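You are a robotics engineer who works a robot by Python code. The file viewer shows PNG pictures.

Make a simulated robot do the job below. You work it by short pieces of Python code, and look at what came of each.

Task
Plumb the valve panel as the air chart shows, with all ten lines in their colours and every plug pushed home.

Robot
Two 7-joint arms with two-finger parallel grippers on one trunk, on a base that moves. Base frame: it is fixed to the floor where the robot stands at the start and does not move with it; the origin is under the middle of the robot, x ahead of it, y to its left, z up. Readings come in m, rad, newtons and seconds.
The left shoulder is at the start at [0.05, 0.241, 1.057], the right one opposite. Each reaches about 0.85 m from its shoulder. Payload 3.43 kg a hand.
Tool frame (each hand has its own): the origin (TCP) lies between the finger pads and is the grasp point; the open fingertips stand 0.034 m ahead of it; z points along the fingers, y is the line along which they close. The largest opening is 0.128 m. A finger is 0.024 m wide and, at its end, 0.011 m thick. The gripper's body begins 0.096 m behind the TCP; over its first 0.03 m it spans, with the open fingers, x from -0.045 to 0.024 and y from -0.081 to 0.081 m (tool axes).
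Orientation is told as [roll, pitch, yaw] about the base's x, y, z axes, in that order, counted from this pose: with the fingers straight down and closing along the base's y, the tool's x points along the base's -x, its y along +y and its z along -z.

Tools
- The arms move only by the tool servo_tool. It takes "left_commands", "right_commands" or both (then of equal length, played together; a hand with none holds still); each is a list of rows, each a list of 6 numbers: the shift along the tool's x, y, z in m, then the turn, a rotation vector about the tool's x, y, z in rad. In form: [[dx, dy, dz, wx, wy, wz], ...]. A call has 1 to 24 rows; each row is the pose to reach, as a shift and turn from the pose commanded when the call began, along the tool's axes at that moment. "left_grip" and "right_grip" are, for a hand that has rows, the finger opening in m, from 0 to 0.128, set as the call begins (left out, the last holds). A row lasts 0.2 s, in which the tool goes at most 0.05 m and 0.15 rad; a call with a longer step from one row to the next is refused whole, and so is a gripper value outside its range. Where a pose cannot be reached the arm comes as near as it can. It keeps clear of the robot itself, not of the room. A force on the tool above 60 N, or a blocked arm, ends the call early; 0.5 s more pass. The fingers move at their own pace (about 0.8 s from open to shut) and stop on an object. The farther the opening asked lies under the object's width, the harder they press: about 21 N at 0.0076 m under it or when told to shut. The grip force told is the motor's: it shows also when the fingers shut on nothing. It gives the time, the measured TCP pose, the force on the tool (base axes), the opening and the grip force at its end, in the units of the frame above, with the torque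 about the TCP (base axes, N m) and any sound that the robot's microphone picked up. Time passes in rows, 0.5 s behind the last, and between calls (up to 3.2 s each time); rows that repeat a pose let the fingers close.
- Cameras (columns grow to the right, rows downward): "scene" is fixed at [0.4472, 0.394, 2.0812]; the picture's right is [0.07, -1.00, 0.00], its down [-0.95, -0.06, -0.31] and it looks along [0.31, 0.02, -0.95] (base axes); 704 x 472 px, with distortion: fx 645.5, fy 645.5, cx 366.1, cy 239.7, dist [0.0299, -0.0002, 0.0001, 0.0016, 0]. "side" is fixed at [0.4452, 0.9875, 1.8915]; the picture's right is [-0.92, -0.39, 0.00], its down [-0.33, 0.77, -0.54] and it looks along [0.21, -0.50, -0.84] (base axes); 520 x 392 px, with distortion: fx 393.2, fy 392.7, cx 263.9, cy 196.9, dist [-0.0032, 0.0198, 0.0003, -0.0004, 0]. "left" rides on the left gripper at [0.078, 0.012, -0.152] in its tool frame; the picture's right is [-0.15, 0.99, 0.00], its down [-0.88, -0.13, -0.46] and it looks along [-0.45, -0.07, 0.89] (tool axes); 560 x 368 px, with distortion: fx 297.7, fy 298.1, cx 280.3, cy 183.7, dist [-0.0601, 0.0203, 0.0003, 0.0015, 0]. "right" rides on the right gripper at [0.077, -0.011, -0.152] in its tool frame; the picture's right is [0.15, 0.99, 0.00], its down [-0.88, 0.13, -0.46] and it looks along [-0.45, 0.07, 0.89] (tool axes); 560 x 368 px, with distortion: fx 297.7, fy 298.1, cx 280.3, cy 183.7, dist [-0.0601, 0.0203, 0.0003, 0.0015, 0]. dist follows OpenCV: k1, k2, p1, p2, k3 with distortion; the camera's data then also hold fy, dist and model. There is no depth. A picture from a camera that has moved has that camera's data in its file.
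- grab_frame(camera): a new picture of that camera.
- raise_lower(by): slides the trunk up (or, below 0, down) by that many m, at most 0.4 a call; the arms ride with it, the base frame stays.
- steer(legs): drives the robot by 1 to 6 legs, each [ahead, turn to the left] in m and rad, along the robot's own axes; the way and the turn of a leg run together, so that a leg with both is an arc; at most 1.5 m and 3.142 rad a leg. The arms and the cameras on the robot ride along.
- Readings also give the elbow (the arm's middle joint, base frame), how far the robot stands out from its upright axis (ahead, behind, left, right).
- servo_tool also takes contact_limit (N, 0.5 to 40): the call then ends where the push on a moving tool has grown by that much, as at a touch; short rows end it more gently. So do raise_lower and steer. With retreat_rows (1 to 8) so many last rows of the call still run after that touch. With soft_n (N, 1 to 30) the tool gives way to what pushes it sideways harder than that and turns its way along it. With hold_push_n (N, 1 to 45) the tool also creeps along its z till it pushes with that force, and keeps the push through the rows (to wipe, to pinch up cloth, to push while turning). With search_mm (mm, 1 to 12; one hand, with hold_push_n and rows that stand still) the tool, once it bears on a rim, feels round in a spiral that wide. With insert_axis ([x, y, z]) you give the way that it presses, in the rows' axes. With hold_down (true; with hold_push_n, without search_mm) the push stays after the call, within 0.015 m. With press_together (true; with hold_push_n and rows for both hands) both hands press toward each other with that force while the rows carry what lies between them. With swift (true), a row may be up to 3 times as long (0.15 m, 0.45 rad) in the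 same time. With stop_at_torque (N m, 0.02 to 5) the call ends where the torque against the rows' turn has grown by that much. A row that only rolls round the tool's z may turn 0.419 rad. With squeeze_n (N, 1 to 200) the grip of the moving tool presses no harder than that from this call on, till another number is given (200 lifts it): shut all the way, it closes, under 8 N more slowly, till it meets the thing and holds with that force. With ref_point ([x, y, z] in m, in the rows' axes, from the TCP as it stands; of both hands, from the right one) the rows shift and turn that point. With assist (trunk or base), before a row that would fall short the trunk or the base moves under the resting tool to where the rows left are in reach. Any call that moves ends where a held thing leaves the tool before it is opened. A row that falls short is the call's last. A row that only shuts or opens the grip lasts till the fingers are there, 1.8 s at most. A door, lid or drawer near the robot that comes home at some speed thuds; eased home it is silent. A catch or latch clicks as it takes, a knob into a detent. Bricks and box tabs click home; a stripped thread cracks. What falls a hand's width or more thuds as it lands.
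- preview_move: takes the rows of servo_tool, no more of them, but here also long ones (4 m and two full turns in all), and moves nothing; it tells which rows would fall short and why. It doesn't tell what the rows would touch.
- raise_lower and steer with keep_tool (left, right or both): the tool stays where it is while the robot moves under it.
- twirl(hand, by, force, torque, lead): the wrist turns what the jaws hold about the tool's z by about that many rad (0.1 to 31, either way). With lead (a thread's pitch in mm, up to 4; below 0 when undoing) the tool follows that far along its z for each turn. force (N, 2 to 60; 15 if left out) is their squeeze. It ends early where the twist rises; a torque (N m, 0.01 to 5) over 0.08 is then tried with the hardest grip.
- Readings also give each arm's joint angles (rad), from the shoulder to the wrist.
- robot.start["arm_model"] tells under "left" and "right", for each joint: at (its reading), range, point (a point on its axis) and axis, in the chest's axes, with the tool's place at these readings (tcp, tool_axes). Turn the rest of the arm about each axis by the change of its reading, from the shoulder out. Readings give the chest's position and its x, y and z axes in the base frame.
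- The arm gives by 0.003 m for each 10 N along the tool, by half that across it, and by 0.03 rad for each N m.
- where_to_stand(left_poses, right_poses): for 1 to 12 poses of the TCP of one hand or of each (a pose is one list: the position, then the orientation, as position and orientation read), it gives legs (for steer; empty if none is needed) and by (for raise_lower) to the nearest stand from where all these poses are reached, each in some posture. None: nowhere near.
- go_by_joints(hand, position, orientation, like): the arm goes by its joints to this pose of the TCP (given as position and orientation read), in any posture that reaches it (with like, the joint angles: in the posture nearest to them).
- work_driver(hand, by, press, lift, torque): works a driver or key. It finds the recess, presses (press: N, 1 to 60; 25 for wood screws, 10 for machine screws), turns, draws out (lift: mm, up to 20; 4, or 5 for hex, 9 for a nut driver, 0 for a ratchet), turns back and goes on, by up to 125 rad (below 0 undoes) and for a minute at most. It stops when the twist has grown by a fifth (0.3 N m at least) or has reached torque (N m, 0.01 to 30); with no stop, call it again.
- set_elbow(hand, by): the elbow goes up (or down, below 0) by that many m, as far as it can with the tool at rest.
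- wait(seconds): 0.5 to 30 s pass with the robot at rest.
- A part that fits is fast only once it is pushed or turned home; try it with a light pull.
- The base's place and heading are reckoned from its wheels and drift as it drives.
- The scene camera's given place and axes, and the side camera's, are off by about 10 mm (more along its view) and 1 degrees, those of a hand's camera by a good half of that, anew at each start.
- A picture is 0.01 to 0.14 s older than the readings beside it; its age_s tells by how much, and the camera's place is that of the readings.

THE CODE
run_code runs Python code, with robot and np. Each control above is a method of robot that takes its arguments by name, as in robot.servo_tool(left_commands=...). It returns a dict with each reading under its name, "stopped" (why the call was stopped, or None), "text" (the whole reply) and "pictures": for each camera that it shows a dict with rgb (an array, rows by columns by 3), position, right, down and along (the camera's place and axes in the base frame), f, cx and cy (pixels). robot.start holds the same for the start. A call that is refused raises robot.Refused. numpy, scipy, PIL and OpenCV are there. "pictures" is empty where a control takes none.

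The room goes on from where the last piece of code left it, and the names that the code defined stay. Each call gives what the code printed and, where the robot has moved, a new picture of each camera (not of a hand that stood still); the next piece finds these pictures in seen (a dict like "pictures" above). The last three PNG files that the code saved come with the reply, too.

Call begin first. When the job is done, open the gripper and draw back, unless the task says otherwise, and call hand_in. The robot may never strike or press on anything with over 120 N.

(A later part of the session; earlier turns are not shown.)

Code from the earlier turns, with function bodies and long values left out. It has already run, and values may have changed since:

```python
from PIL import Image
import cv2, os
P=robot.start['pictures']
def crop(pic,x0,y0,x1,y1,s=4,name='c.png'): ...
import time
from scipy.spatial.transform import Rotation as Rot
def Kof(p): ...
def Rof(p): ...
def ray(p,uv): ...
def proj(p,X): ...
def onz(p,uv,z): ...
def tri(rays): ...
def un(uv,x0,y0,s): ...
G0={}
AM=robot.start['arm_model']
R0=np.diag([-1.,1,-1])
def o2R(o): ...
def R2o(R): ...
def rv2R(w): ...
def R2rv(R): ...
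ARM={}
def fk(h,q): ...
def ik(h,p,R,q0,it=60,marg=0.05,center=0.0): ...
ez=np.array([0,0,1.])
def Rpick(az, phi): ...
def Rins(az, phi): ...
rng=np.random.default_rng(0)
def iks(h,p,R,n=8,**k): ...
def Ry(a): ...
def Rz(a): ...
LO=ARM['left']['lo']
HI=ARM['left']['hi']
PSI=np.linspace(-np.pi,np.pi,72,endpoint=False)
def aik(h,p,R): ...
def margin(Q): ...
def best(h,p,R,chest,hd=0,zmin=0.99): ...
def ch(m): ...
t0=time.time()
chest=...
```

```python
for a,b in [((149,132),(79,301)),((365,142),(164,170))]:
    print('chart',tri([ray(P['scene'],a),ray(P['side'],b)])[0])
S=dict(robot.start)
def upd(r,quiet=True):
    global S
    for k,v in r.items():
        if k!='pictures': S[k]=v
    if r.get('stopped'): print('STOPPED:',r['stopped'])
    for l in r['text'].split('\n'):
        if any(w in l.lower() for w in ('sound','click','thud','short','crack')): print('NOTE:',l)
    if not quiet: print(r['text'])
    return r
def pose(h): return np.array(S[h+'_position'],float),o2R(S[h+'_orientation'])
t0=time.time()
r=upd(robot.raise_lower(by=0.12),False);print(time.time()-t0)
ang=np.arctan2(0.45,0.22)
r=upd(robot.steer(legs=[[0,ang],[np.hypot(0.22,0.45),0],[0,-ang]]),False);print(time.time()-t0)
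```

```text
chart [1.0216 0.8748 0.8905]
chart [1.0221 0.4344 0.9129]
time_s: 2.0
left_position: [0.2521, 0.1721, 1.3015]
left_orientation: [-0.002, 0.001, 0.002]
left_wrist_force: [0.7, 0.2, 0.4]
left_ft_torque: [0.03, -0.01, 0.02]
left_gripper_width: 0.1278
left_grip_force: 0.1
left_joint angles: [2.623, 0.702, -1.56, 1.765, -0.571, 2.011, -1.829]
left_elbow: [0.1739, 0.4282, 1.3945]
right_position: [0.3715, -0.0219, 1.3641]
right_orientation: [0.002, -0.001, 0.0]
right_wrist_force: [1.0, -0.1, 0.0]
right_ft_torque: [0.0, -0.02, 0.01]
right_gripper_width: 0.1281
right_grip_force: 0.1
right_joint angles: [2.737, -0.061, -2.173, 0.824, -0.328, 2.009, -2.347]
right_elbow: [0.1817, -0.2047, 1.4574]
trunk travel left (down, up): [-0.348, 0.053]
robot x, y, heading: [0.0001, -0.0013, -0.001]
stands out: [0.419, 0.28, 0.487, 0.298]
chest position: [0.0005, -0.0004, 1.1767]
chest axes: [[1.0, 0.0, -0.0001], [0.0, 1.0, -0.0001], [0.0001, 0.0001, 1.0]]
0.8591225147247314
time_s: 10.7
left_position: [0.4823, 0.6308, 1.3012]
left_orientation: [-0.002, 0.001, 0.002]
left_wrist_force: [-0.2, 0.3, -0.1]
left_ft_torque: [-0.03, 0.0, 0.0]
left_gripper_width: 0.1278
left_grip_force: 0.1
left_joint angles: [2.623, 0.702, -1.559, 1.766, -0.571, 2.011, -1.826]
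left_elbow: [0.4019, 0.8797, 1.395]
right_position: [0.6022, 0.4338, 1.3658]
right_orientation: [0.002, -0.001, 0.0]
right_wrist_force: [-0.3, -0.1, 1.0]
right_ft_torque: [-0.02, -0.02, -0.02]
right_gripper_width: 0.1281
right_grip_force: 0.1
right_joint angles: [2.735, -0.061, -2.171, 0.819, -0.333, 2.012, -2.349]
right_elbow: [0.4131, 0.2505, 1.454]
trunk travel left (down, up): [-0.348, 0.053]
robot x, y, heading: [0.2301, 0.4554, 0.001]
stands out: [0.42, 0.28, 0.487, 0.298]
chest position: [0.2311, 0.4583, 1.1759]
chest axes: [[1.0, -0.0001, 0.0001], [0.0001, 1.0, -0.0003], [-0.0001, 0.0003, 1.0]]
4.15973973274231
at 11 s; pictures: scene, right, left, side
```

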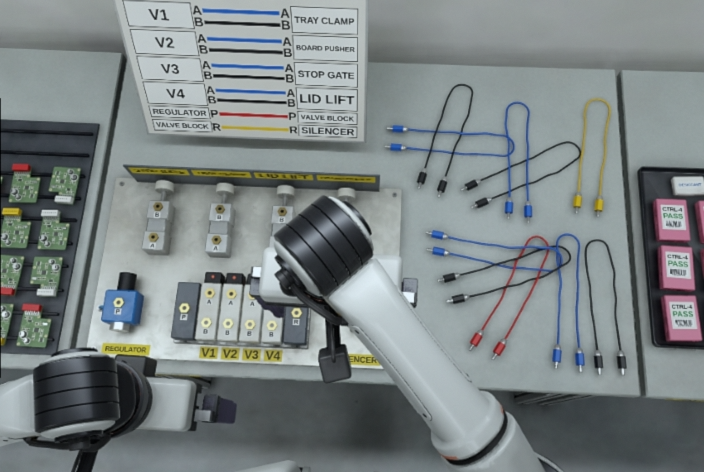

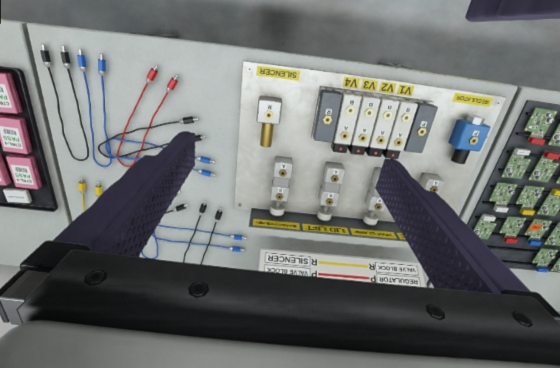

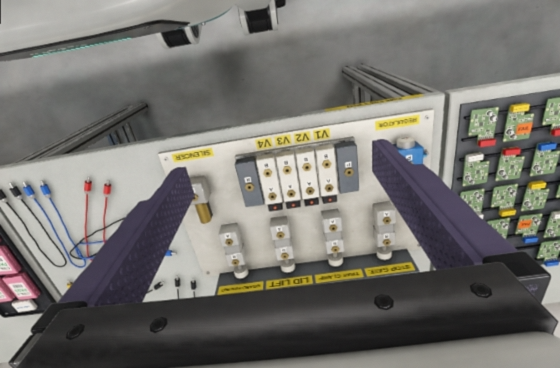

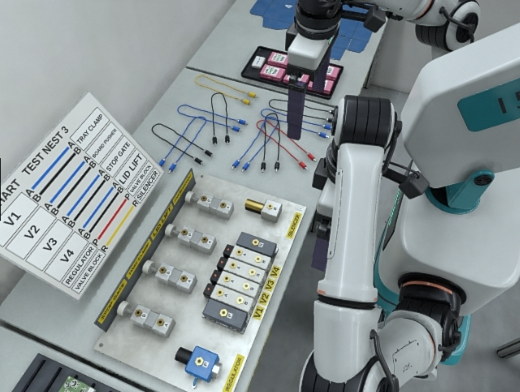

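```python
def rows_to(h,wps,step=0.04,rstep=0.12,n=None):
    "rows through way points [(p,R),...] from the measured pose"
    p0,R0_=pose(h);rows=[];pa,Ra=p0,R0_
    for pb,Rb in wps:
        pb=np.array(pb,float);w=R2rv(Ra.T@Rb)
        k=n or max(1,int(np.ceil(max(np.linalg.norm(pb-pa)/step,np.linalg.norm(w)/rstep))))
        for i in range(1,k+1):
            p=pa+(pb-pa)*i/k;R=Ra@rv2R(w*i/k);rows.append((p,R))
        pa,Ra=pb,Rb
    return rows
def rel(h,poses):
    p0,R0_=pose(h);return [[float(x) for x in np.r_[R0_.T@(p-p0),R2rv(R0_.T@R)]] for p,R in poses]
def prev(h,wps):
    r=robot.preview_move(**{h+'_commands':rel(h,rows_to(h,wps,0.15,0.4))[:24]});return r['text']
def go(h,p=None,R=None,grip=None,step=0.04,rstep=0.12,wps=None,hold=0,**kw):
    p0,R0_=pose(h)
    if wps is None: wps=[(p0 if p is None else p,R0_ if R is None else R)]
    poses=rows_to(h,wps,step,rstep);poses+=[poses[-1]]*hold
    while poses:
        k=len(poses) if len(poses)<=24 else 20
        a={h+'_commands':rel(h,poses[:k])};poses=poses[k:]
        if grip is not None:a[h+'_grip']=float(grip)
        r=upd(robot.servo_tool(**a,**kw))
        if r.get('stopped'): break
    p1,R1=pose(h);e=np.linalg.norm(p1-wps[-1][0]);er=np.linalg.norm(R2rv(R1.T@wps[-1][1]))
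    if (e>0.003 or er>0.03) and not r.get('stopped'): print('OFF',h,round(e,4),round(er,3))
    return r
def shot(h): return robot.grab_frame(camera=h)['pictures'][h]
def show(ims,name='a.png',s=1,cols=2):
    ims=[i['rgb'] if isinstance(i,dict) else i for i in ims]
    H=max(i.shape[0] for i in ims);W=max(i.shape[1] for i in ims);rws=(len(ims)+cols-1)//cols
    o=np.zeros((H*rws,W*min(cols,len(ims)),3),np.uint8)
    for k,i in enumerate(ims): o[(k//cols)*H:(k//cols)*H+i.shape[0],(k%cols)*W:(k%cols)*W+i.shape[1]]=i
    Image.fromarray(cv2.resize(o,None,fx=s,fy=s,interpolation=cv2.INTER_CUBIC) if s!=1 else o).save(name)
print(prev('right',[(np.array([0.65,0.2,1.05]),Rins(0,0))]))
print(prev('left',[(np.array([0.65,0.68,1.05]),Rins(0,0))]))
r=go('right',[0.65,0.2,1.05],Rins(0,0));print(r['text'])
r=go('left',[0.65,0.68,1.05],Rins(0,0));print(r['text']);print(r['pictures'].keys())
```

```text
every row is in reach
every row is in reach
time_s: 13.2
left_position: [0.4824, 0.6307, 1.3013]
left_orientation: [-0.003, 0.001, 0.002]
left_wrist_force: [-0.9, -1.3, -0.1]
left_ft_torque: [0.02, -0.01, -0.01]
left_gripper_width: 0.1278
left_grip_force: 0.1
left_joint angles: [2.621, 0.702, -1.559, 1.768, -0.571, 2.009, -1.826]
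left_elbow: [0.4019, 0.8797, 1.395]
right_position: [0.6497, 0.2011, 1.0497]
right_orientation: [0.002, -0.001, 0.0]
right_wrist_force: [0.1, 0.1, -0.3]
right_ft_torque: [0.0, 0.02, -0.03]
right_gripper_width: 0.1281
right_grip_force: 0.0
right_joint angles: [2.339, 0.883, -2.183, 1.911, -1.129, 1.445, -2.288]
right_elbow: [0.4392, -0.0134, 1.3143]
right joints allow a turn about the tool's z of: [5.411, -0.698]
trunk travel left (down, up): [-0.348, 0.053]
robot x, y, heading: [0.2301, 0.4554, 0.001]
stands out: [0.467, 0.28, 0.487, 0.543]
chest position: [0.2311, 0.4583, 1.1764]
chest axes: [[1.0, -0.0004, 0.0], [0.0004, 1.0, -0.0002], [0.0, 0.0002, 1.0]]
time_s: 15.3
left_position: [0.6487, 0.6777, 1.0499]
left_orientation: [0.0, 0.004, 0.001]
left_wrist_force: [-0.4, -0.5, -0.5]
left_ft_torque: [0.04, 0.01, 0.03]
left_gripper_width: 0.1278
left_grip_force: 0.1
left_joint angles: [2.08, 0.866, -1.845, 1.908, -1.222, 1.581, -2.142]
left_elbow: [0.4701, 0.9208, 1.2769]
right_position: [0.6497, 0.201, 1.0501]
right_orientation: [0.002, -0.001, 0.0]
right_wrist_force: [-0.7, 0.3, -0.5]
right_ft_torque: [0.02, -0.02, 0.05]
right_gripper_width: 0.1281
right_grip_force: 0.1
right_joint angles: [2.34, 0.883, -2.182, 1.911, -1.126, 1.447, -2.288]
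right_elbow: [0.4392, -0.0134, 1.3143]
left joints allow a turn about the tool's z of: [0.873, -5.411]
trunk travel left (down, up): [-0.348, 0.053]
robot x, y, heading: [0.2301, 0.4554, 0.001]
stands out: [0.467, 0.28, 0.532, 0.543]
chest position: [0.2311, 0.4579, 1.1754]
chest axes: [[1.0, -0.0004, 0.0001], [0.0004, 1.0, 0.0001], [-0.0001, -0.0001, 1.0]]
dict_keys([])
at 15 s; pictures: scene, right, left, side
```

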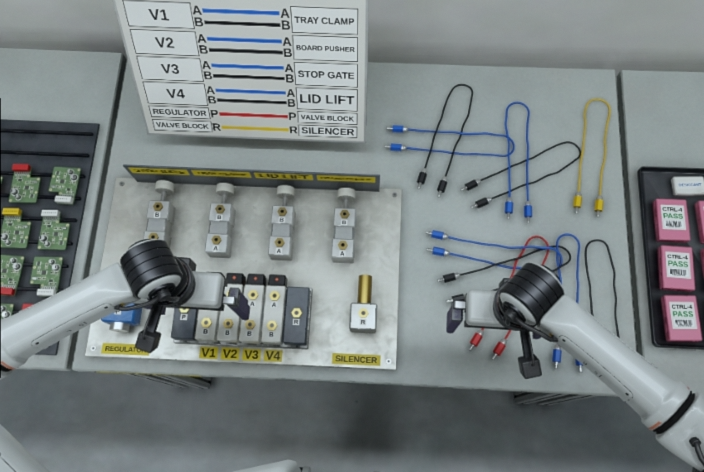

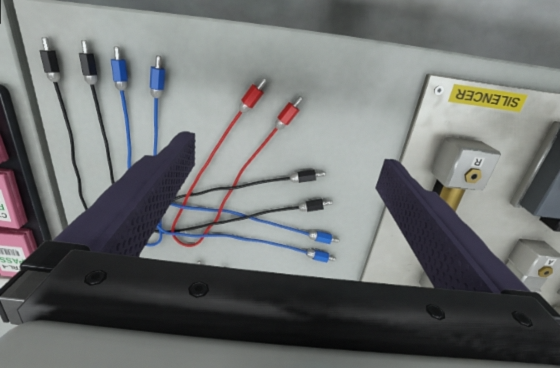

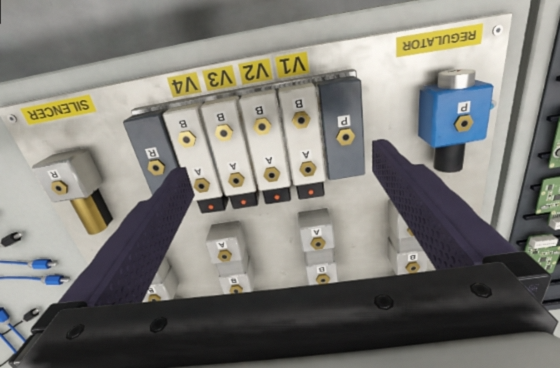

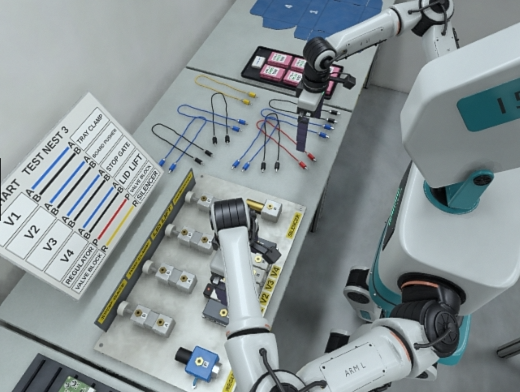

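```python
def shot(h):
    r=robot.grab_frame(camera=h);upd(r);p=dict(r['pictures'][h])
    if h in('left','right'): p['tp'],p['tR']=pose(h);p['hand']=h
    return p
r=robot.grab_frame(camera='left');print(r['text']);print(r.keys())
CAL=[]
for p,az,phi in [((0.65,0.68,0.98),0,0),((0.65,0.70,0.98),-40,0),((0.66,0.70,0.98),-75,0),((0.66,0.76,0.98),-30,25),((0.74,0.74,0.98),-20,25),((0.76,0.80,0.98),10,20),((0.80,0.74,1.0),20,0),((0.8,0.68,1.0),-30,0),((0.76,0.62,0.98),-60,25),((0.70,0.60,0.98),-30,10),((0.68,0.72,0.98),30,10),((0.70,0.72,1.08),0,-10)]:
    t=prev('left',[(np.array(p),Rins(az,phi))])
    if 'every row' not in t: print(p,az,phi,t);continue
    go('left',p,Rins(az,phi),hold=1);CAL.append(shot('left'))
show(CAL,'a.png',1,3)
```

```text
taken
dict_keys(['stopped', 'text', 'taken', 'pictures'])
OFF left 0.0032 0.002
(0.66, 0.7, 0.98) -75 0 left hand would fall short: row 1, 2 (row 1: joint 7 at its end (1 is at the shoulder); short by 0.003 m and 0.122 rad; another posture of the arm reaches the last pose; with assist the robot looks for a place from which the rows are in reach)
OFF left 0.0042 0.007
OFF left 0.0038 0.003
(0.76, 0.62, 0.98) -60 25 left hand would fall short: row 1, 2 (row 1: joint 7 at its end (1 is at the shoulder); short by 0.031 m and 0.279 rad; another posture of the arm reaches the last pose; with assist the robot looks for a place from which the rows are in reach)
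OFF left 0.004 0.003
OFF left 0.0043 0.008
at 31 s; pictures: scene, left, side, a.png
```

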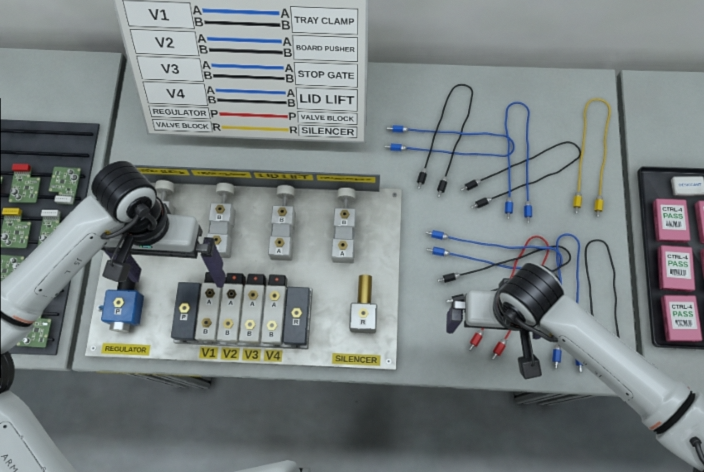

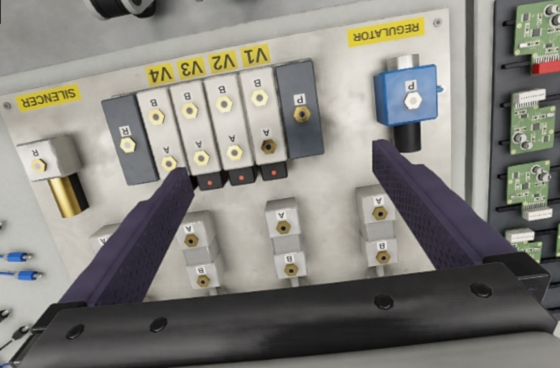

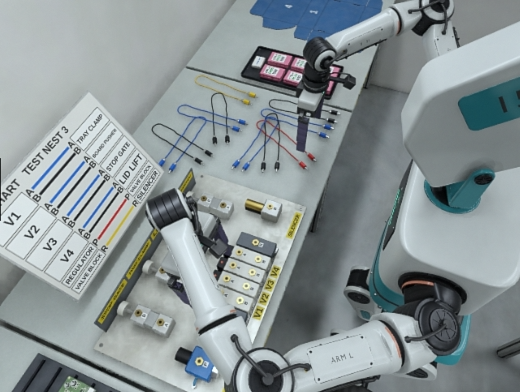

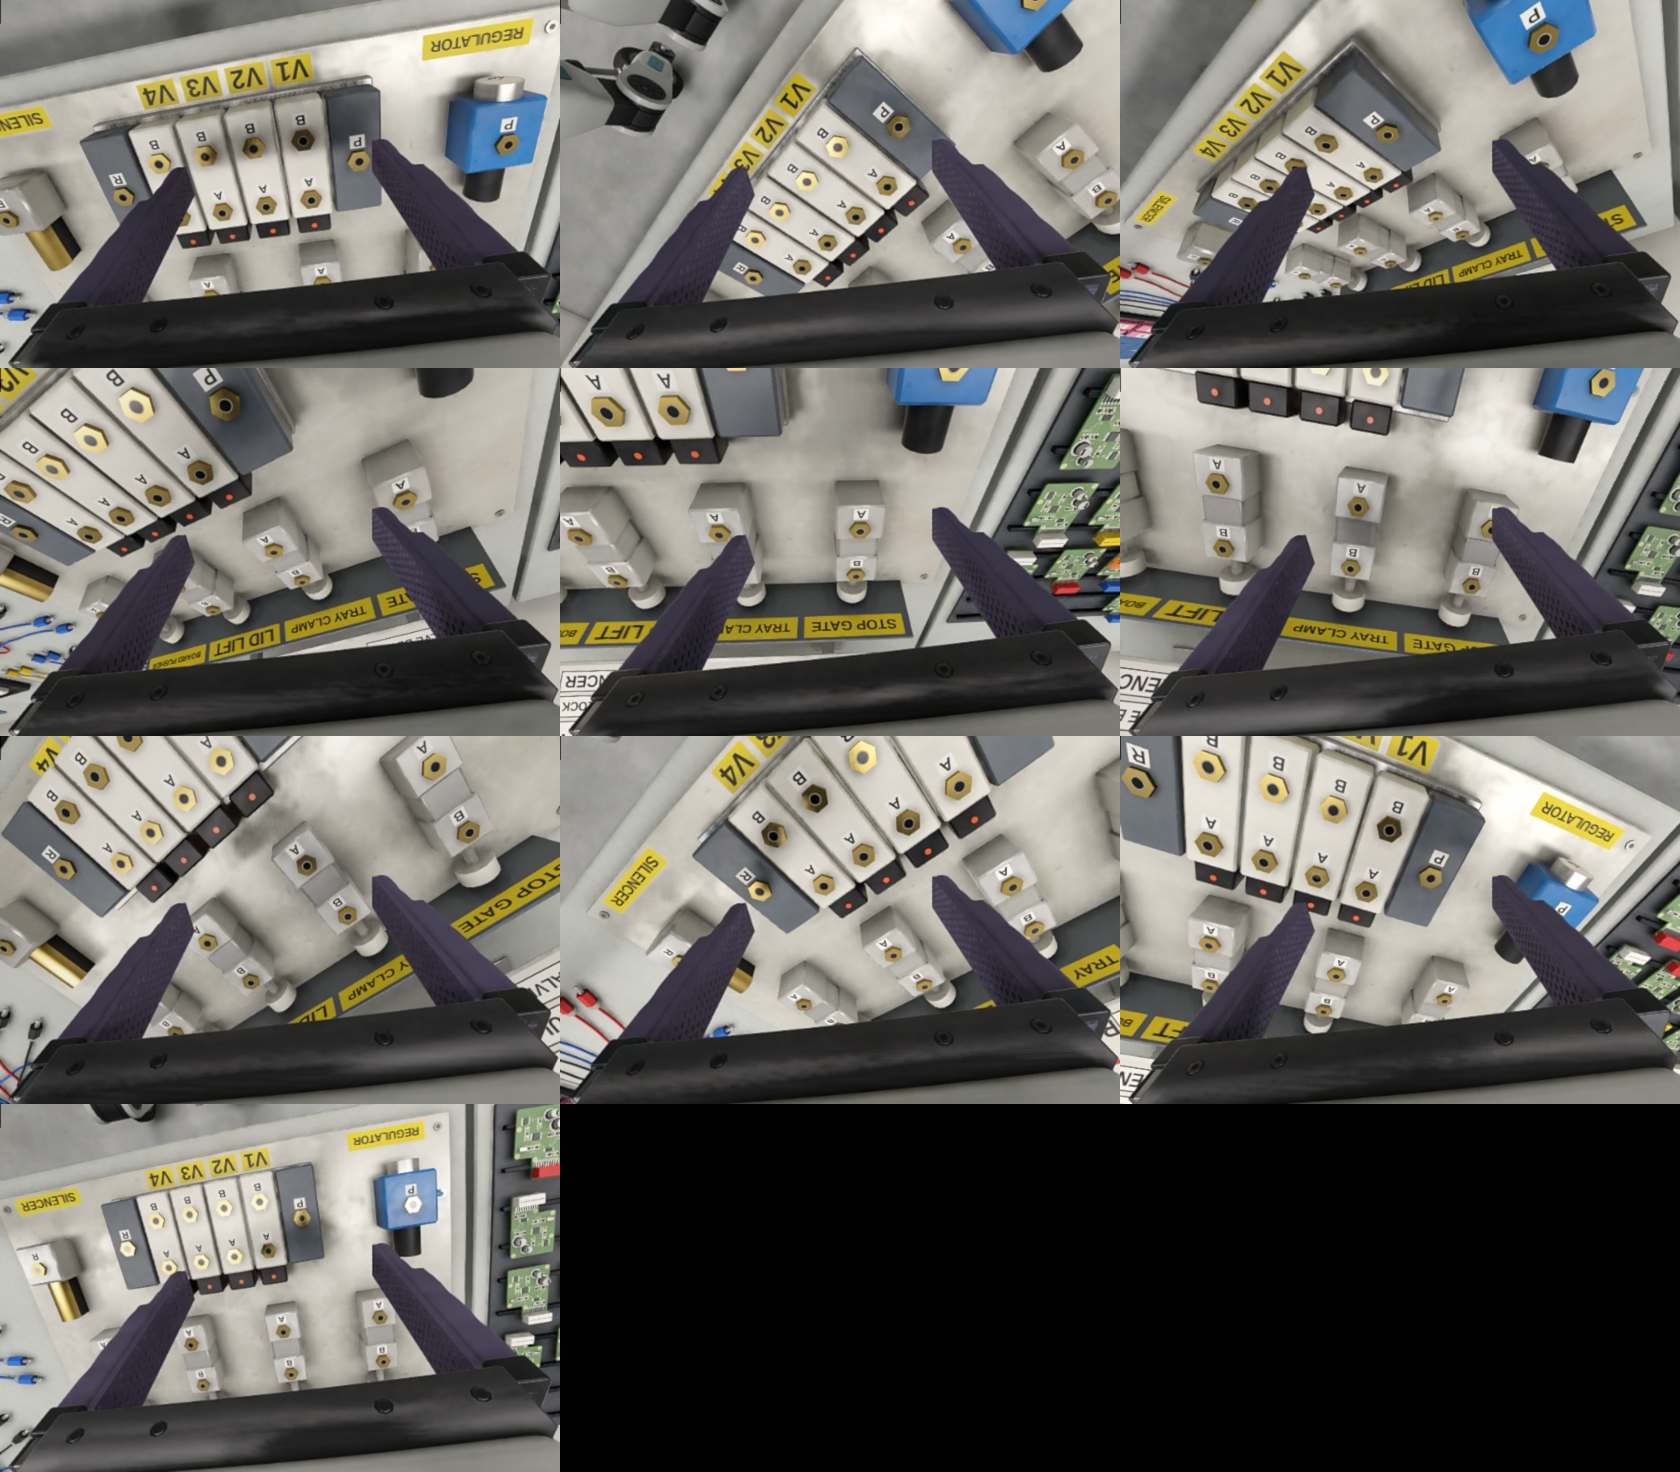

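```python
MNT={}
def mount(p): return p['tR'].T@(p['position']-p['tp']),p['tR'].T@Rof(p)
for c in CAL[:4]: print(mount(c)[0],R2rv(mount(c)[1]),c['age_s'])
def rect(p,c,half,res,ux=(0,-1,0),uy=(-1,0,0)):
    "picture resampled on a plane through c; right=ux, down=uy"
    hx,hy=(half,half) if np.isscalar(half) else half
    xs=np.arange(-hx,hx+res/2,res);ys=np.arange(-hy,hy+res/2,res)
    X=np.array(c)+xs[None,:,None]*np.array(ux)+ys[:,None,None]*np.array(uy)
    Xc=(X-p['position'])@Rof(p);z=np.maximum(Xc[...,2],1e-3);x=Xc[...,0]/z;y=Xc[...,1]/z;r2=np.minimum(x*x+y*y,4);k=p['dist']
    f=1+k[0]*r2+k[1]*r2*r2;u=p['f']*(x*f+2*k[2]*x*y+k[3]*(r2+2*x*x))+p['cx'];v=p['fy']*(y*f+k[2]*(r2+2*y*y)+2*k[3]*x*y)+p['cy']
    return cv2.remap(p['rgb'],u.astype('f4'),v.astype('f4'),cv2.INTER_CUBIC)
PORTS=[k for k in G0 if not k.startswith('scr')]
show([rect(c,[0.75,0.65,0.886],(0.3,0.18),0.0008) for c in (CAL[0],CAL[3],CAL[6],CAL[8])],'a.png',1,2)
```

```text
[ 0.078   0.0104 -0.1528] [-0.3496 -0.4068  1.6813] 0.028
[ 0.0788  0.009  -0.1526] [-0.3497 -0.4041  1.6831] 0.038
[ 0.0787  0.0114 -0.1513] [-0.3485 -0.4065  1.6837] 0.016
[ 0.0769  0.0115 -0.1523] [-0.3509 -0.4039  1.6828] 0.044
at 31 s; pictures: a.png
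```

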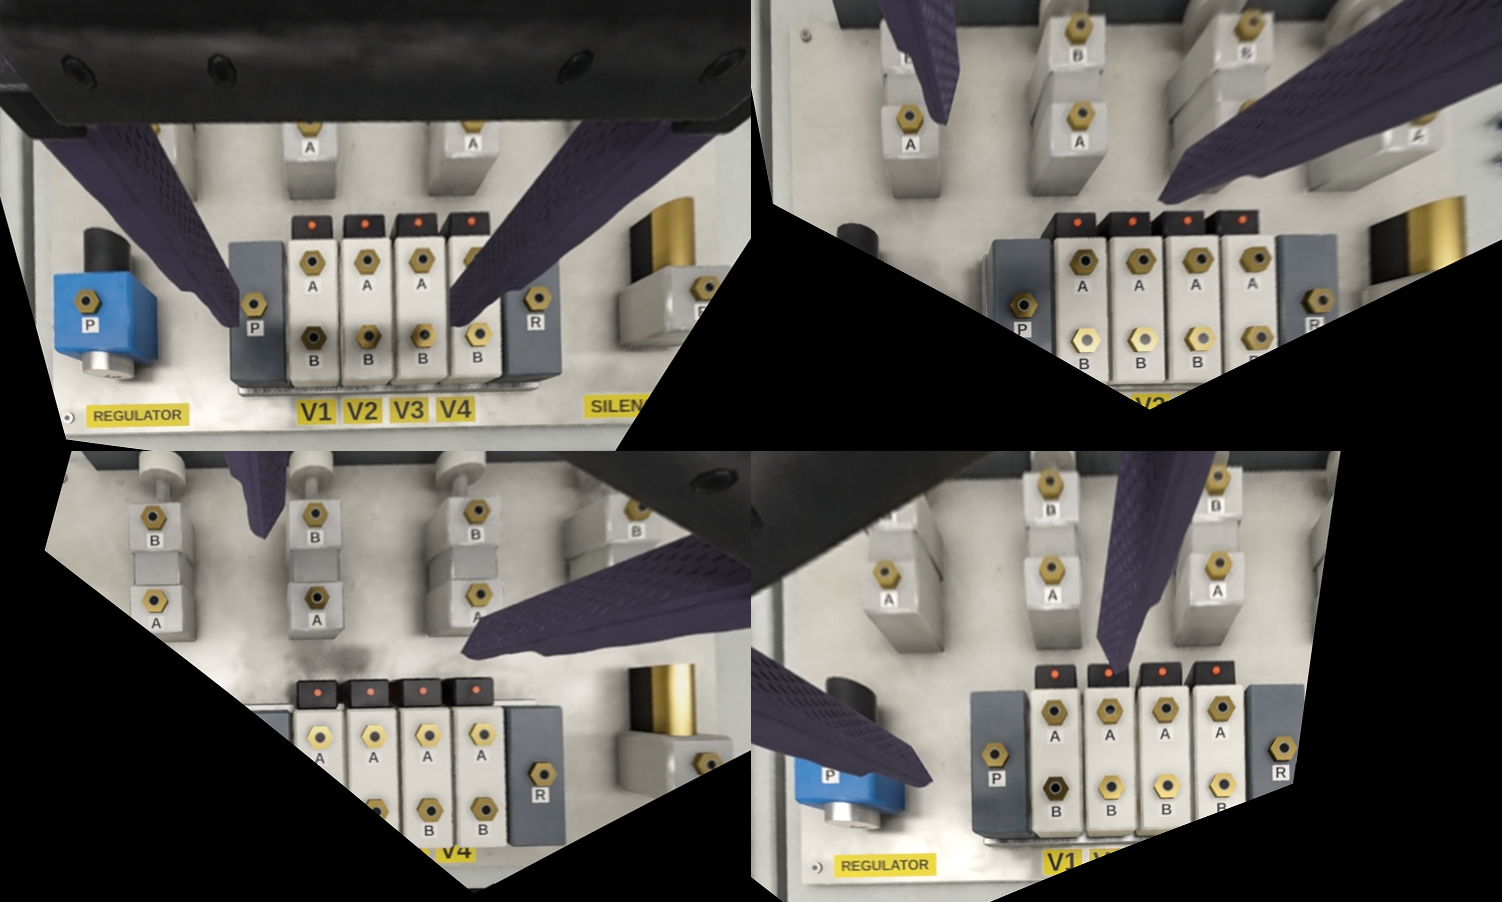

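```python
from scipy.optimize import least_squares
def yel(im):
    f=im.astype('f4');return (0.5*(f[...,0]+f[...,1])-f[...,2])/(f.mean(2)+40)
RES=0.00025
_r=np.hypot(*np.meshgrid(np.arange(-30,31),np.arange(-30,31)))*RES
TPL=np.clip((_r-0.0031)/0.0012,0,1).astype('f4');TMASK=(_r<0.0070).astype('f4')
def findport(p,c,win=0.015):
    uv=proj(p,c)
    if not(5<uv[0]<p['rgb'].shape[1]-5 and 5<uv[1]<p['rgb'].shape[0]-5) or (c-p['position'])@p['along']<0.05: return None
    im=rect(p,c,win+30*RES,RES);y=yel(im)
    T=(TPL-(TPL*TMASK).sum()/TMASK.sum())*TMASK
    num=cv2.matchTemplate(y,T,cv2.TM_CCORR);s1=cv2.matchTemplate(y,TMASK,cv2.TM_CCORR);s2=cv2.matchTemplate(y*y,TMASK,cv2.TM_CCORR)
    n=TMASK.sum();sc=num/np.sqrt((np.maximum(s2-s1*s1/n,0)+n*0.015**2)*(T*T).sum())
    j,i=np.unravel_index(np.argmax(sc),sc.shape)
    if sc[j,i]<0.7 or i in(0,sc.shape[1]-1) or j in (0,sc.shape[0]-1): return None
    di=0.5*(sc[j,i-1]-sc[j,i+1])/(sc[j,i-1]-2*sc[j,i]+sc[j,i+1]);dj=0.5*(sc[j-1,i]-sc[j+1,i])/(sc[j-1,i]-2*sc[j,i]+sc[j+1,i])
    X=np.array(c)+np.array([0,-1,0])*((i+di)*RES-win)+np.array([-1,0,0])*((j+dj)*RES-win)
    return proj(p,X),X,sc[j,i]
# first guess from picture 0
G1={k:np.array([G0[k][0]+0.002,0.65+(G0[k][1]-0.65)*1.05+0.004,0.886]) for k in PORTS}
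for k in ('C1B','C1A','C2B','C2A','C3B','C3A','C4B','C4A'): G1[k][0]+=0.012
obs=[]
for i,c in enumerate(CAL):
    s=''
    for k in PORTS:
        f=findport(c,G1[k],0.017)
        if f: obs.append((i,k,f[0]));s+=' %s(%.0f,%.0f|%.2f)'%(k,*(f[1]-G1[k])[:2]*1000,f[2])
    print(i,s)
```

```text
0 
1  V4A(13,16|0.86) V4B(8,16|0.90)
2  V1A(-6,9|0.81)
3  V1A(-15,16|0.77) V2B(13,11|0.82) V3B(14,7|0.85) V4B(14,4|0.86) R(-12,3|0.84)
4 
5  C2B(1,-17|0.84) C2A(-2,-16|0.84) RegP(2,-15|0.88)
6 
7  C2B(13,-15|0.85) C2A(10,-15|0.85) V1A(15,-14|0.86) V2A(15,-16|0.83) V3A(15,-16|0.85) V3B(11,-16|0.77)
8  C1A(15,-7|0.80)
9  C3B(3,-16|0.85) C3A(2,-16|0.82) V3A(10,-16|0.82) V4A(10,-15|0.85) V3B(9,-16|0.84) V4B(9,-16|0.85) R(9,-15|0.88) SilR(10,-15|0.90)
at 31 s; pictures: none, as the robot has not moved
```

```python
for k in PORTS: G1[k]=G1[k]+[0.012 if k[0]!='C' else 0.005,-0.017,0]
def detect(pics,G,win):
    obs=[]
    for i,c in enumerate(pics):
        for k in PORTS:
            f=findport(c,G[k],win)
            if f: obs.append((i,k,f[0],f[1]))
    return obs
obs=detect(CAL,G1,0.015);print(len(obs))
def fastproj(p,pos,R,X):
    Xc=(X-pos)@R;x=Xc[...,0]/Xc[...,2];y=Xc[...,1]/Xc[...,2];r2=x*x+y*y;k=p['dist'];f=1+k[0]*r2+k[1]*r2*r2
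    return np.stack([p['f']*(x*f+2*k[2]*x*y+k[3]*(r2+2*x*x))+p['cx'],p['fy']*(y*f+k[2]*(r2+2*y*y)+2*k[3]*x*y)+p['cy']],-1)
def orth(M): u,s,v=np.linalg.svd(M);return u@v
NOM={}
for h,pos,rt,dn,al in [('left',[0.078,0.012,-0.152],[-0.15,0.99,0],[-0.88,-0.13,-0.46],[-0.45,-0.07,0.89]),('right',[0.077,-0.011,-0.152],[0.15,0.99,0],[-0.88,0.13,-0.46],[-0.45,0.07,0.89])]:
    NOM[h]=(np.array(pos),orth(np.array([rt,dn,al]).T))
print(np.mean([mount(c)[0] for c in CAL],0),np.std([mount(c)[0] for c in CAL],0),np.std([R2rv(mount(c)[1]) for c in CAL],0))
def BA(pics,obs,G,free_ports=True):
    hs=sorted(set(c['hand'] for c in pics));n=len(pics);ks=[k for k in PORTS]
    oi=np.array([o[0] for o in obs]);ok=np.array([ks.index(o[1]) for o in obs]);ouv=np.array([o[2] for o in obs]);X0=np.array([G[k] for k in ks])
    def unpack(x):
        m={h:(NOM[h][0]+x[6*j:6*j+3],NOM[h][1]@rv2R(x[6*j+3:6*j+6])) for j,h in enumerate(hs)};o=6*len(hs)
        return m,x[o:o+6*n].reshape(n,6),X0+x[o+6*n:].reshape(-1,3)
    def res(x,full=True):
        m,d,X=unpack(x);r=[]
        for i,c in enumerate(pics):
            tR=rv2R(d[i,3:])@c['tR'];tp=c['tp']+d[i,:3];mp,mR=m[c['hand']];s=oi==i
            r.append((fastproj(c,tp+tR@mp,tR@mR,X[ok[s]])-ouv[s]).ravel()/0.3)
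        r=np.concatenate(r)
        if not full: return r*0.3
        return np.r_[r,(d[:,:3]/0.0006).ravel(),(d[:,3:]/0.0012).ravel(),(x[:6*len(hs)].reshape(-1,6)/np.array([.006]*3+[.015]*3)).ravel(),(X-X0).ravel()/0.03]
    s=least_squares(res,np.zeros(6*len(hs)+6*n+3*len(ks)),loss='soft_l1',f_scale=2,x_scale=0.001)
    m,d,X=unpack(s.x);r=res(s.x,False);print('rms px',np.sqrt((r**2).mean()),'median',np.median(np.abs(r)),'max',np.abs(r).max());print('mount',s.x[:6*len(hs)]);print('pose corr sd',d.std(0))
    cov=np.linalg.inv(s.jac.T@s.jac);print('sd mount',np.sqrt(np.diag(cov))[:6*len(hs)])
    return m,{k:X[j] for j,k in enumerate(ks)},d
m,G2,d=BA(CAL,obs,G1)
for k in PORTS: print(k,G2[k],sum(o[1]==k for o in obs))
```

```text
91
[ 0.0784  0.0108 -0.1521] [0.0008 0.0008 0.0008] [0.0019 0.0015 0.0014]
rms px 0.18007469501628184 median 0.08424302488344892 max 1.063781488652893
mount [ 0.0076 -0.     -0.0033 -0.0043  0.0099  0.0005]
pose corr sd [0.0053 0.0011 0.0071 0.0011 0.0003 0.0011]
sd mount [0.0007 0.0007 0.0013 0.0019 0.0022 0.0027]
C1B [0.8654 0.8271 0.9118] 4
C1A [0.8029 0.8256 0.9119] 6
C2B [0.8668 0.7065 0.9128] 4
C2A [0.805  0.7053 0.9122] 7
C3B [0.8693 0.5864 0.9126] 4
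C3A [0.8078 0.585  0.9119] 5
C4B [0.8927 0.4433 0.886 ] 0
C4A [0.8323 0.4425 0.8889] 1
RegP [0.6734 0.867  0.914 ] 3
P [0.6709 0.7458 0.912 ] 5
V1A [0.702  0.7031 0.9117] 7
V2A [0.7029 0.663  0.9115] 6
V3A [0.7036 0.623  0.9116] 6
V4A [0.7044 0.5827 0.9114] 5
V1B [0.6464 0.7021 0.9128] 3
V2B [0.6475 0.662  0.9116] 4
V3B [0.6485 0.6218 0.9111] 6
V4B [0.6493 0.5814 0.9108] 7
R [0.6753 0.539  0.9114] 6
SilR [0.6828 0.4162 0.9106] 2
at 31 s; pictures: none, as the robot has not moved
```

```python
print(d)
def BA(pics,obs,G,sp=0.0006):
    hs=sorted(set(c['hand'] for c in pics));n=len(pics);ks=[k for k in PORTS]
    oi=np.array([o[0] for o in obs]);ok=np.array([ks.index(o[1]) for o in obs]);ouv=np.array([o[2] for o in obs]);X0=np.array([G[k] for k in ks])
    def unpack(x):
        m={h:(NOM[h][0]+x[6*j:6*j+3],NOM[h][1]@rv2R(x[6*j+3:6*j+6])) for j,h in enumerate(hs)};o=6*len(hs)
        return m,x[o:o+6*n].reshape(n,6),X0+x[o+6*n:].reshape(-1,3)
    def res(x,full=True):
        m,d,X=unpack(x);r=[]
        for i,c in enumerate(pics):
            tR=rv2R(d[i,3:])@c['tR'];tp=c['tp']+d[i,:3];mp,mR=m[c['hand']];s=oi==i
            r.append((fastproj(c,tp+tR@mp,tR@mR,X[ok[s]])-ouv[s]).ravel()/0.25)
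        r=np.concatenate(r)
        if not full: return r*0.25
        r=r/(1+(r/3)**2)**0.25
        return np.r_[r,(d[:,:3]/sp).ravel(),(d[:,3:]/0.0012).ravel(),(x[:6*len(hs)].reshape(-1,6)/np.array([.006]*3+[.015]*3)).ravel(),(X-X0).ravel()/0.03]
    s=least_squares(res,np.zeros(6*len(hs)+6*n+3*len(ks)),method='lm')
    m,d,X=unpack(s.x);r=res(s.x,False);print('cost',2*s.cost,len(s.fun)-len(s.x),'rms px',np.sqrt((r**2).mean()),'median',np.median(np.abs(r)),'max',np.abs(r).max());print('mount',s.x[:6*len(hs)]);print('pose corr sd',d.std(0))
    cov=np.linalg.inv(s.jac.T@s.jac);print('sd mount',np.sqrt(np.diag(cov))[:6*len(hs)])
    return m,{k:X[j] for j,k in enumerate(ks)},d
m,G2,d=BA(CAL,obs,G1);print(d)
for k in PORTS: print(k,G2[k],sum(o[1]==k for o in obs))
```

```text
[[ 0.0003 -0.     -0.0003  0.0004 -0.0001 -0.0016]
 [ 0.0006  0.0003 -0.0007  0.0012 -0.0003 -0.0019]
 [-0.0175 -0.0031  0.0232 -0.0034  0.0005  0.0002]
 [ 0.0006  0.0011  0.0001  0.0001  0.      0.0004]
 [ 0.0001 -0.0001 -0.0011  0.0001 -0.0001 -0.0001]
 [-0.0006  0.0005  0.0009  0.      0.0001  0.0008]
 [ 0.0006 -0.      0.0002  0.0002 -0.0004  0.0005]
 [-0.0005  0.0009 -0.0015 -0.0001  0.0003  0.0002]
 [ 0.0001 -0.0004 -0.      0.     -0.      0.0016]
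 [ 0.0002 -0.0008  0.0003 -0.0007  0.0002 -0.0013]]
cost 537.4134890866627 182 rms px 1.7419321235387184 median 0.07648605280087395 max 19.658646863287117
mount [ 0.0075  0.0001 -0.0041 -0.0042  0.0091 -0.0006]
pose corr sd [0.0007 0.0005 0.0009 0.0008 0.0003 0.0012]
sd mount [0.0006 0.0006 0.0012 0.0017 0.0019 0.0024]
[[ 0.0003 -0.0002 -0.0004  0.0002 -0.0001 -0.0016]
 [ 0.0006  0.0001 -0.0007  0.0013 -0.0005 -0.0019]
 [-0.0017 -0.0006  0.0021 -0.0019  0.0006 -0.0003]
 [ 0.0009  0.0009  0.0002  0.0001  0.      0.0005]
 [ 0.0002 -0.0001 -0.0012  0.0001 -0.0001  0.    ]
 [-0.0007  0.0005  0.0008 -0.     -0.0001  0.0014]
 [ 0.0006 -0.0001  0.0002  0.0002 -0.0006  0.0006]
 [-0.0004  0.0008 -0.0013 -0.0002  0.0003  0.0004]
 [ 0.0001 -0.0005 -0.0001  0.0001  0.0001  0.0019]
 [ 0.0001 -0.0008  0.0002 -0.0008  0.0004 -0.0015]]
C1B [0.8651 0.8269 0.9126] 4
C1A [0.8027 0.8255 0.9126] 6
C2B [0.8667 0.7064 0.9136] 4
C2A [0.8049 0.7051 0.9131] 7
C3B [0.8694 0.5863 0.9135] 4
C3A [0.8078 0.5849 0.9128] 5
C4B [0.8927 0.4433 0.886 ] 0
C4A [0.8327 0.4421 0.8896] 1
RegP [0.6731 0.8665 0.9147] 3
P [0.6709 0.7456 0.9127] 5
V1A [0.702  0.7029 0.9125] 7
V2A [0.7029 0.6628 0.9124] 6
V3A [0.7036 0.6228 0.9125] 6
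V4A [0.7044 0.5825 0.9123] 5
V1B [0.6464 0.7019 0.9136] 3
V2B [0.6475 0.6618 0.9125] 4
V3B [0.6485 0.6216 0.9121] 6
V4B [0.6493 0.5812 0.9118] 7
R [0.6753 0.5388 0.9124] 6
SilR [0.6829 0.4161 0.9118] 2
at 31 s; pictures: none, as the robot has not moved
```

```python
G2['C4A']=G2['C3A']+(G2['C3A']-G2['C2A']);G2['C4B']=G2['C3B']+(G2['C3B']-G2['C2B'])
MNT['left']=m['left'];MNT['right']=NOM['right']
def fixcam(p):
    mp,mR=MNT[p['hand']];R=p['tR']@mR;p['position']=p['tp']+p['tR']@mp;p['right'],p['down'],p['along']=R.T;return p
def shot(h):
    r=robot.grab_frame(camera=h);p=dict(r['pictures'][h])
    if h in('left','right'):
        p['tp'],p['tR']=pose(h);p['hand']=h;p['raw']=(np.array(p['position']),Rof(p));fixcam(p)
    return p
for c in CAL: c['raw']=(np.array(c['position']),Rof(c));fixcam(c)
go('left',[0.6,0.85,1.1],Rins(0,0))
go('right',[0.68,0.35,1.05],Rins(0,0))
CALR=[]
for p,az,phi in [((0.66,0.46,1.0),0,0),((0.68,0.50,1.0),35,0),((0.66,0.46,1.0),40,25),((0.74,0.46,1.0),20,25),((0.76,0.42,1.0),-10,20),((0.80,0.46,1.0),-20,0),((0.78,0.5,1.0),30,0),((0.70,0.45,1.0),-35,10),((0.68,0.50,1.08),0,-10),((0.66,0.40,1.0),20,30)]:
    t=prev('right',[(np.array(p),Rins(az,phi))])
    if 'every row' not in t: print(p,az,phi,t);continue
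    go('right',p,Rins(az,phi),hold=1);CALR.append(shot('right'))
obs=detect(CAL,G2,0.005)+[(i+len(CAL),k,uv,X) for i,k,uv,X in detect(CALR,G2,0.014)];print(len(obs))
m,G3,d=BA(CAL+CALR,obs,G2);print(d)
for k in PORTS: print(k,G3[k],sum(o[1]==k for o in obs))
show(CALR,'a.png',1,3)
```

```text
182
cost 151.7727826787051 364 rms px 0.13364174086047262 median 0.06898230657230187 max 0.5744749613652971
mount [ 0.0081  0.0007 -0.0051 -0.0027  0.0083 -0.0007  0.0019 -0.0057 -0.0032 -0.0044 -0.0026  0.0086]
pose corr sd [0.0005 0.0004 0.0005 0.0003 0.0004 0.0008]
sd mount [0.0005 0.0005 0.0008 0.0013 0.0012 0.0014 0.0006 0.0006 0.0008 0.0016 0.0015 0.0015]
[[ 0.0003 -0.      0.0002 -0.0004 -0.0002 -0.0008]
 [-0.0001 -0.0004 -0.      0.0002 -0.0003 -0.0016]
 [-0.0004  0.0001 -0.0007  0.0001  0.0002 -0.0001]
 [ 0.0011  0.0003  0.0006  0.     -0.0007  0.0011]
 [ 0.0003 -0.0001 -0.0005 -0.0004 -0.0004  0.0001]
 [-0.0008  0.0009  0.0007  0.0003  0.0002 -0.    ]
 [-0.0002 -0.0004  0.0004 -0.0005  0.0005  0.0002]
 [-0.0007  0.0006 -0.0009 -0.0008  0.0007  0.0002]
 [ 0.0004  0.0002  0.0005  0.0006  0.0002  0.0026]
 [-0.0001 -0.0008  0.0001 -0.0002  0.0004 -0.0017]
 [ 0.0001  0.0007 -0.0001 -0.0001  0.0002  0.0001]
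 [ 0.001   0.0001 -0.0001 -0.0002 -0.0003  0.0001]
 [-0.0003 -0.0001 -0.0005 -0.0001  0.0002 -0.0002]
 [ 0.0002 -0.0006  0.      0.0005 -0.0006  0.0003]
 [-0.001  -0.0001  0.001   0.0002  0.0002  0.0001]
 [ 0.0003  0.0001 -0.0004 -0.0002  0.0001  0.0002]
 [-0.0008 -0.0001 -0.0001 -0.     -0.0001  0.    ]
 [ 0.0006 -0.0002 -0.0004  0.     -0.0001 -0.0003]
 [ 0.      0.0001  0.0002  0.0002  0.0003 -0.0001]
 [ 0.0001 -0.0001 -0.      0.0001  0.     -0.0001]]
C1B [0.8633 0.8271 0.914 ] 5
C1A [0.8012 0.8257 0.9142] 6
C2B [0.8652 0.7069 0.9145] 6
C2A [0.8033 0.7057 0.9147] 8
C3B [0.8676 0.5871 0.9148] 10
C3A [0.8059 0.5859 0.9147] 13
C4B [0.8701 0.4673 0.9145] 5
C4A [0.8082 0.4661 0.9146] 7
RegP [0.6721 0.868  0.9146] 3
P [0.6697 0.7461 0.9148] 7
V1A [0.7006 0.7036 0.9146] 14
V2A [0.7014 0.6636 0.9146] 12
V3A [0.7022 0.6237 0.9147] 11
V4A [0.7031 0.5837 0.9146] 13
V1B [0.6455 0.7025 0.9148] 6
V2B [0.6464 0.6625 0.9146] 8
V3B [0.6473 0.6225 0.9146] 13
V4B [0.6481 0.5826 0.9147] 12
R [0.6739 0.5402 0.9148] 15
SilR [0.6814 0.4186 0.9147] 8
at 50 s; pictures: scene, right, left, side, a.png
```

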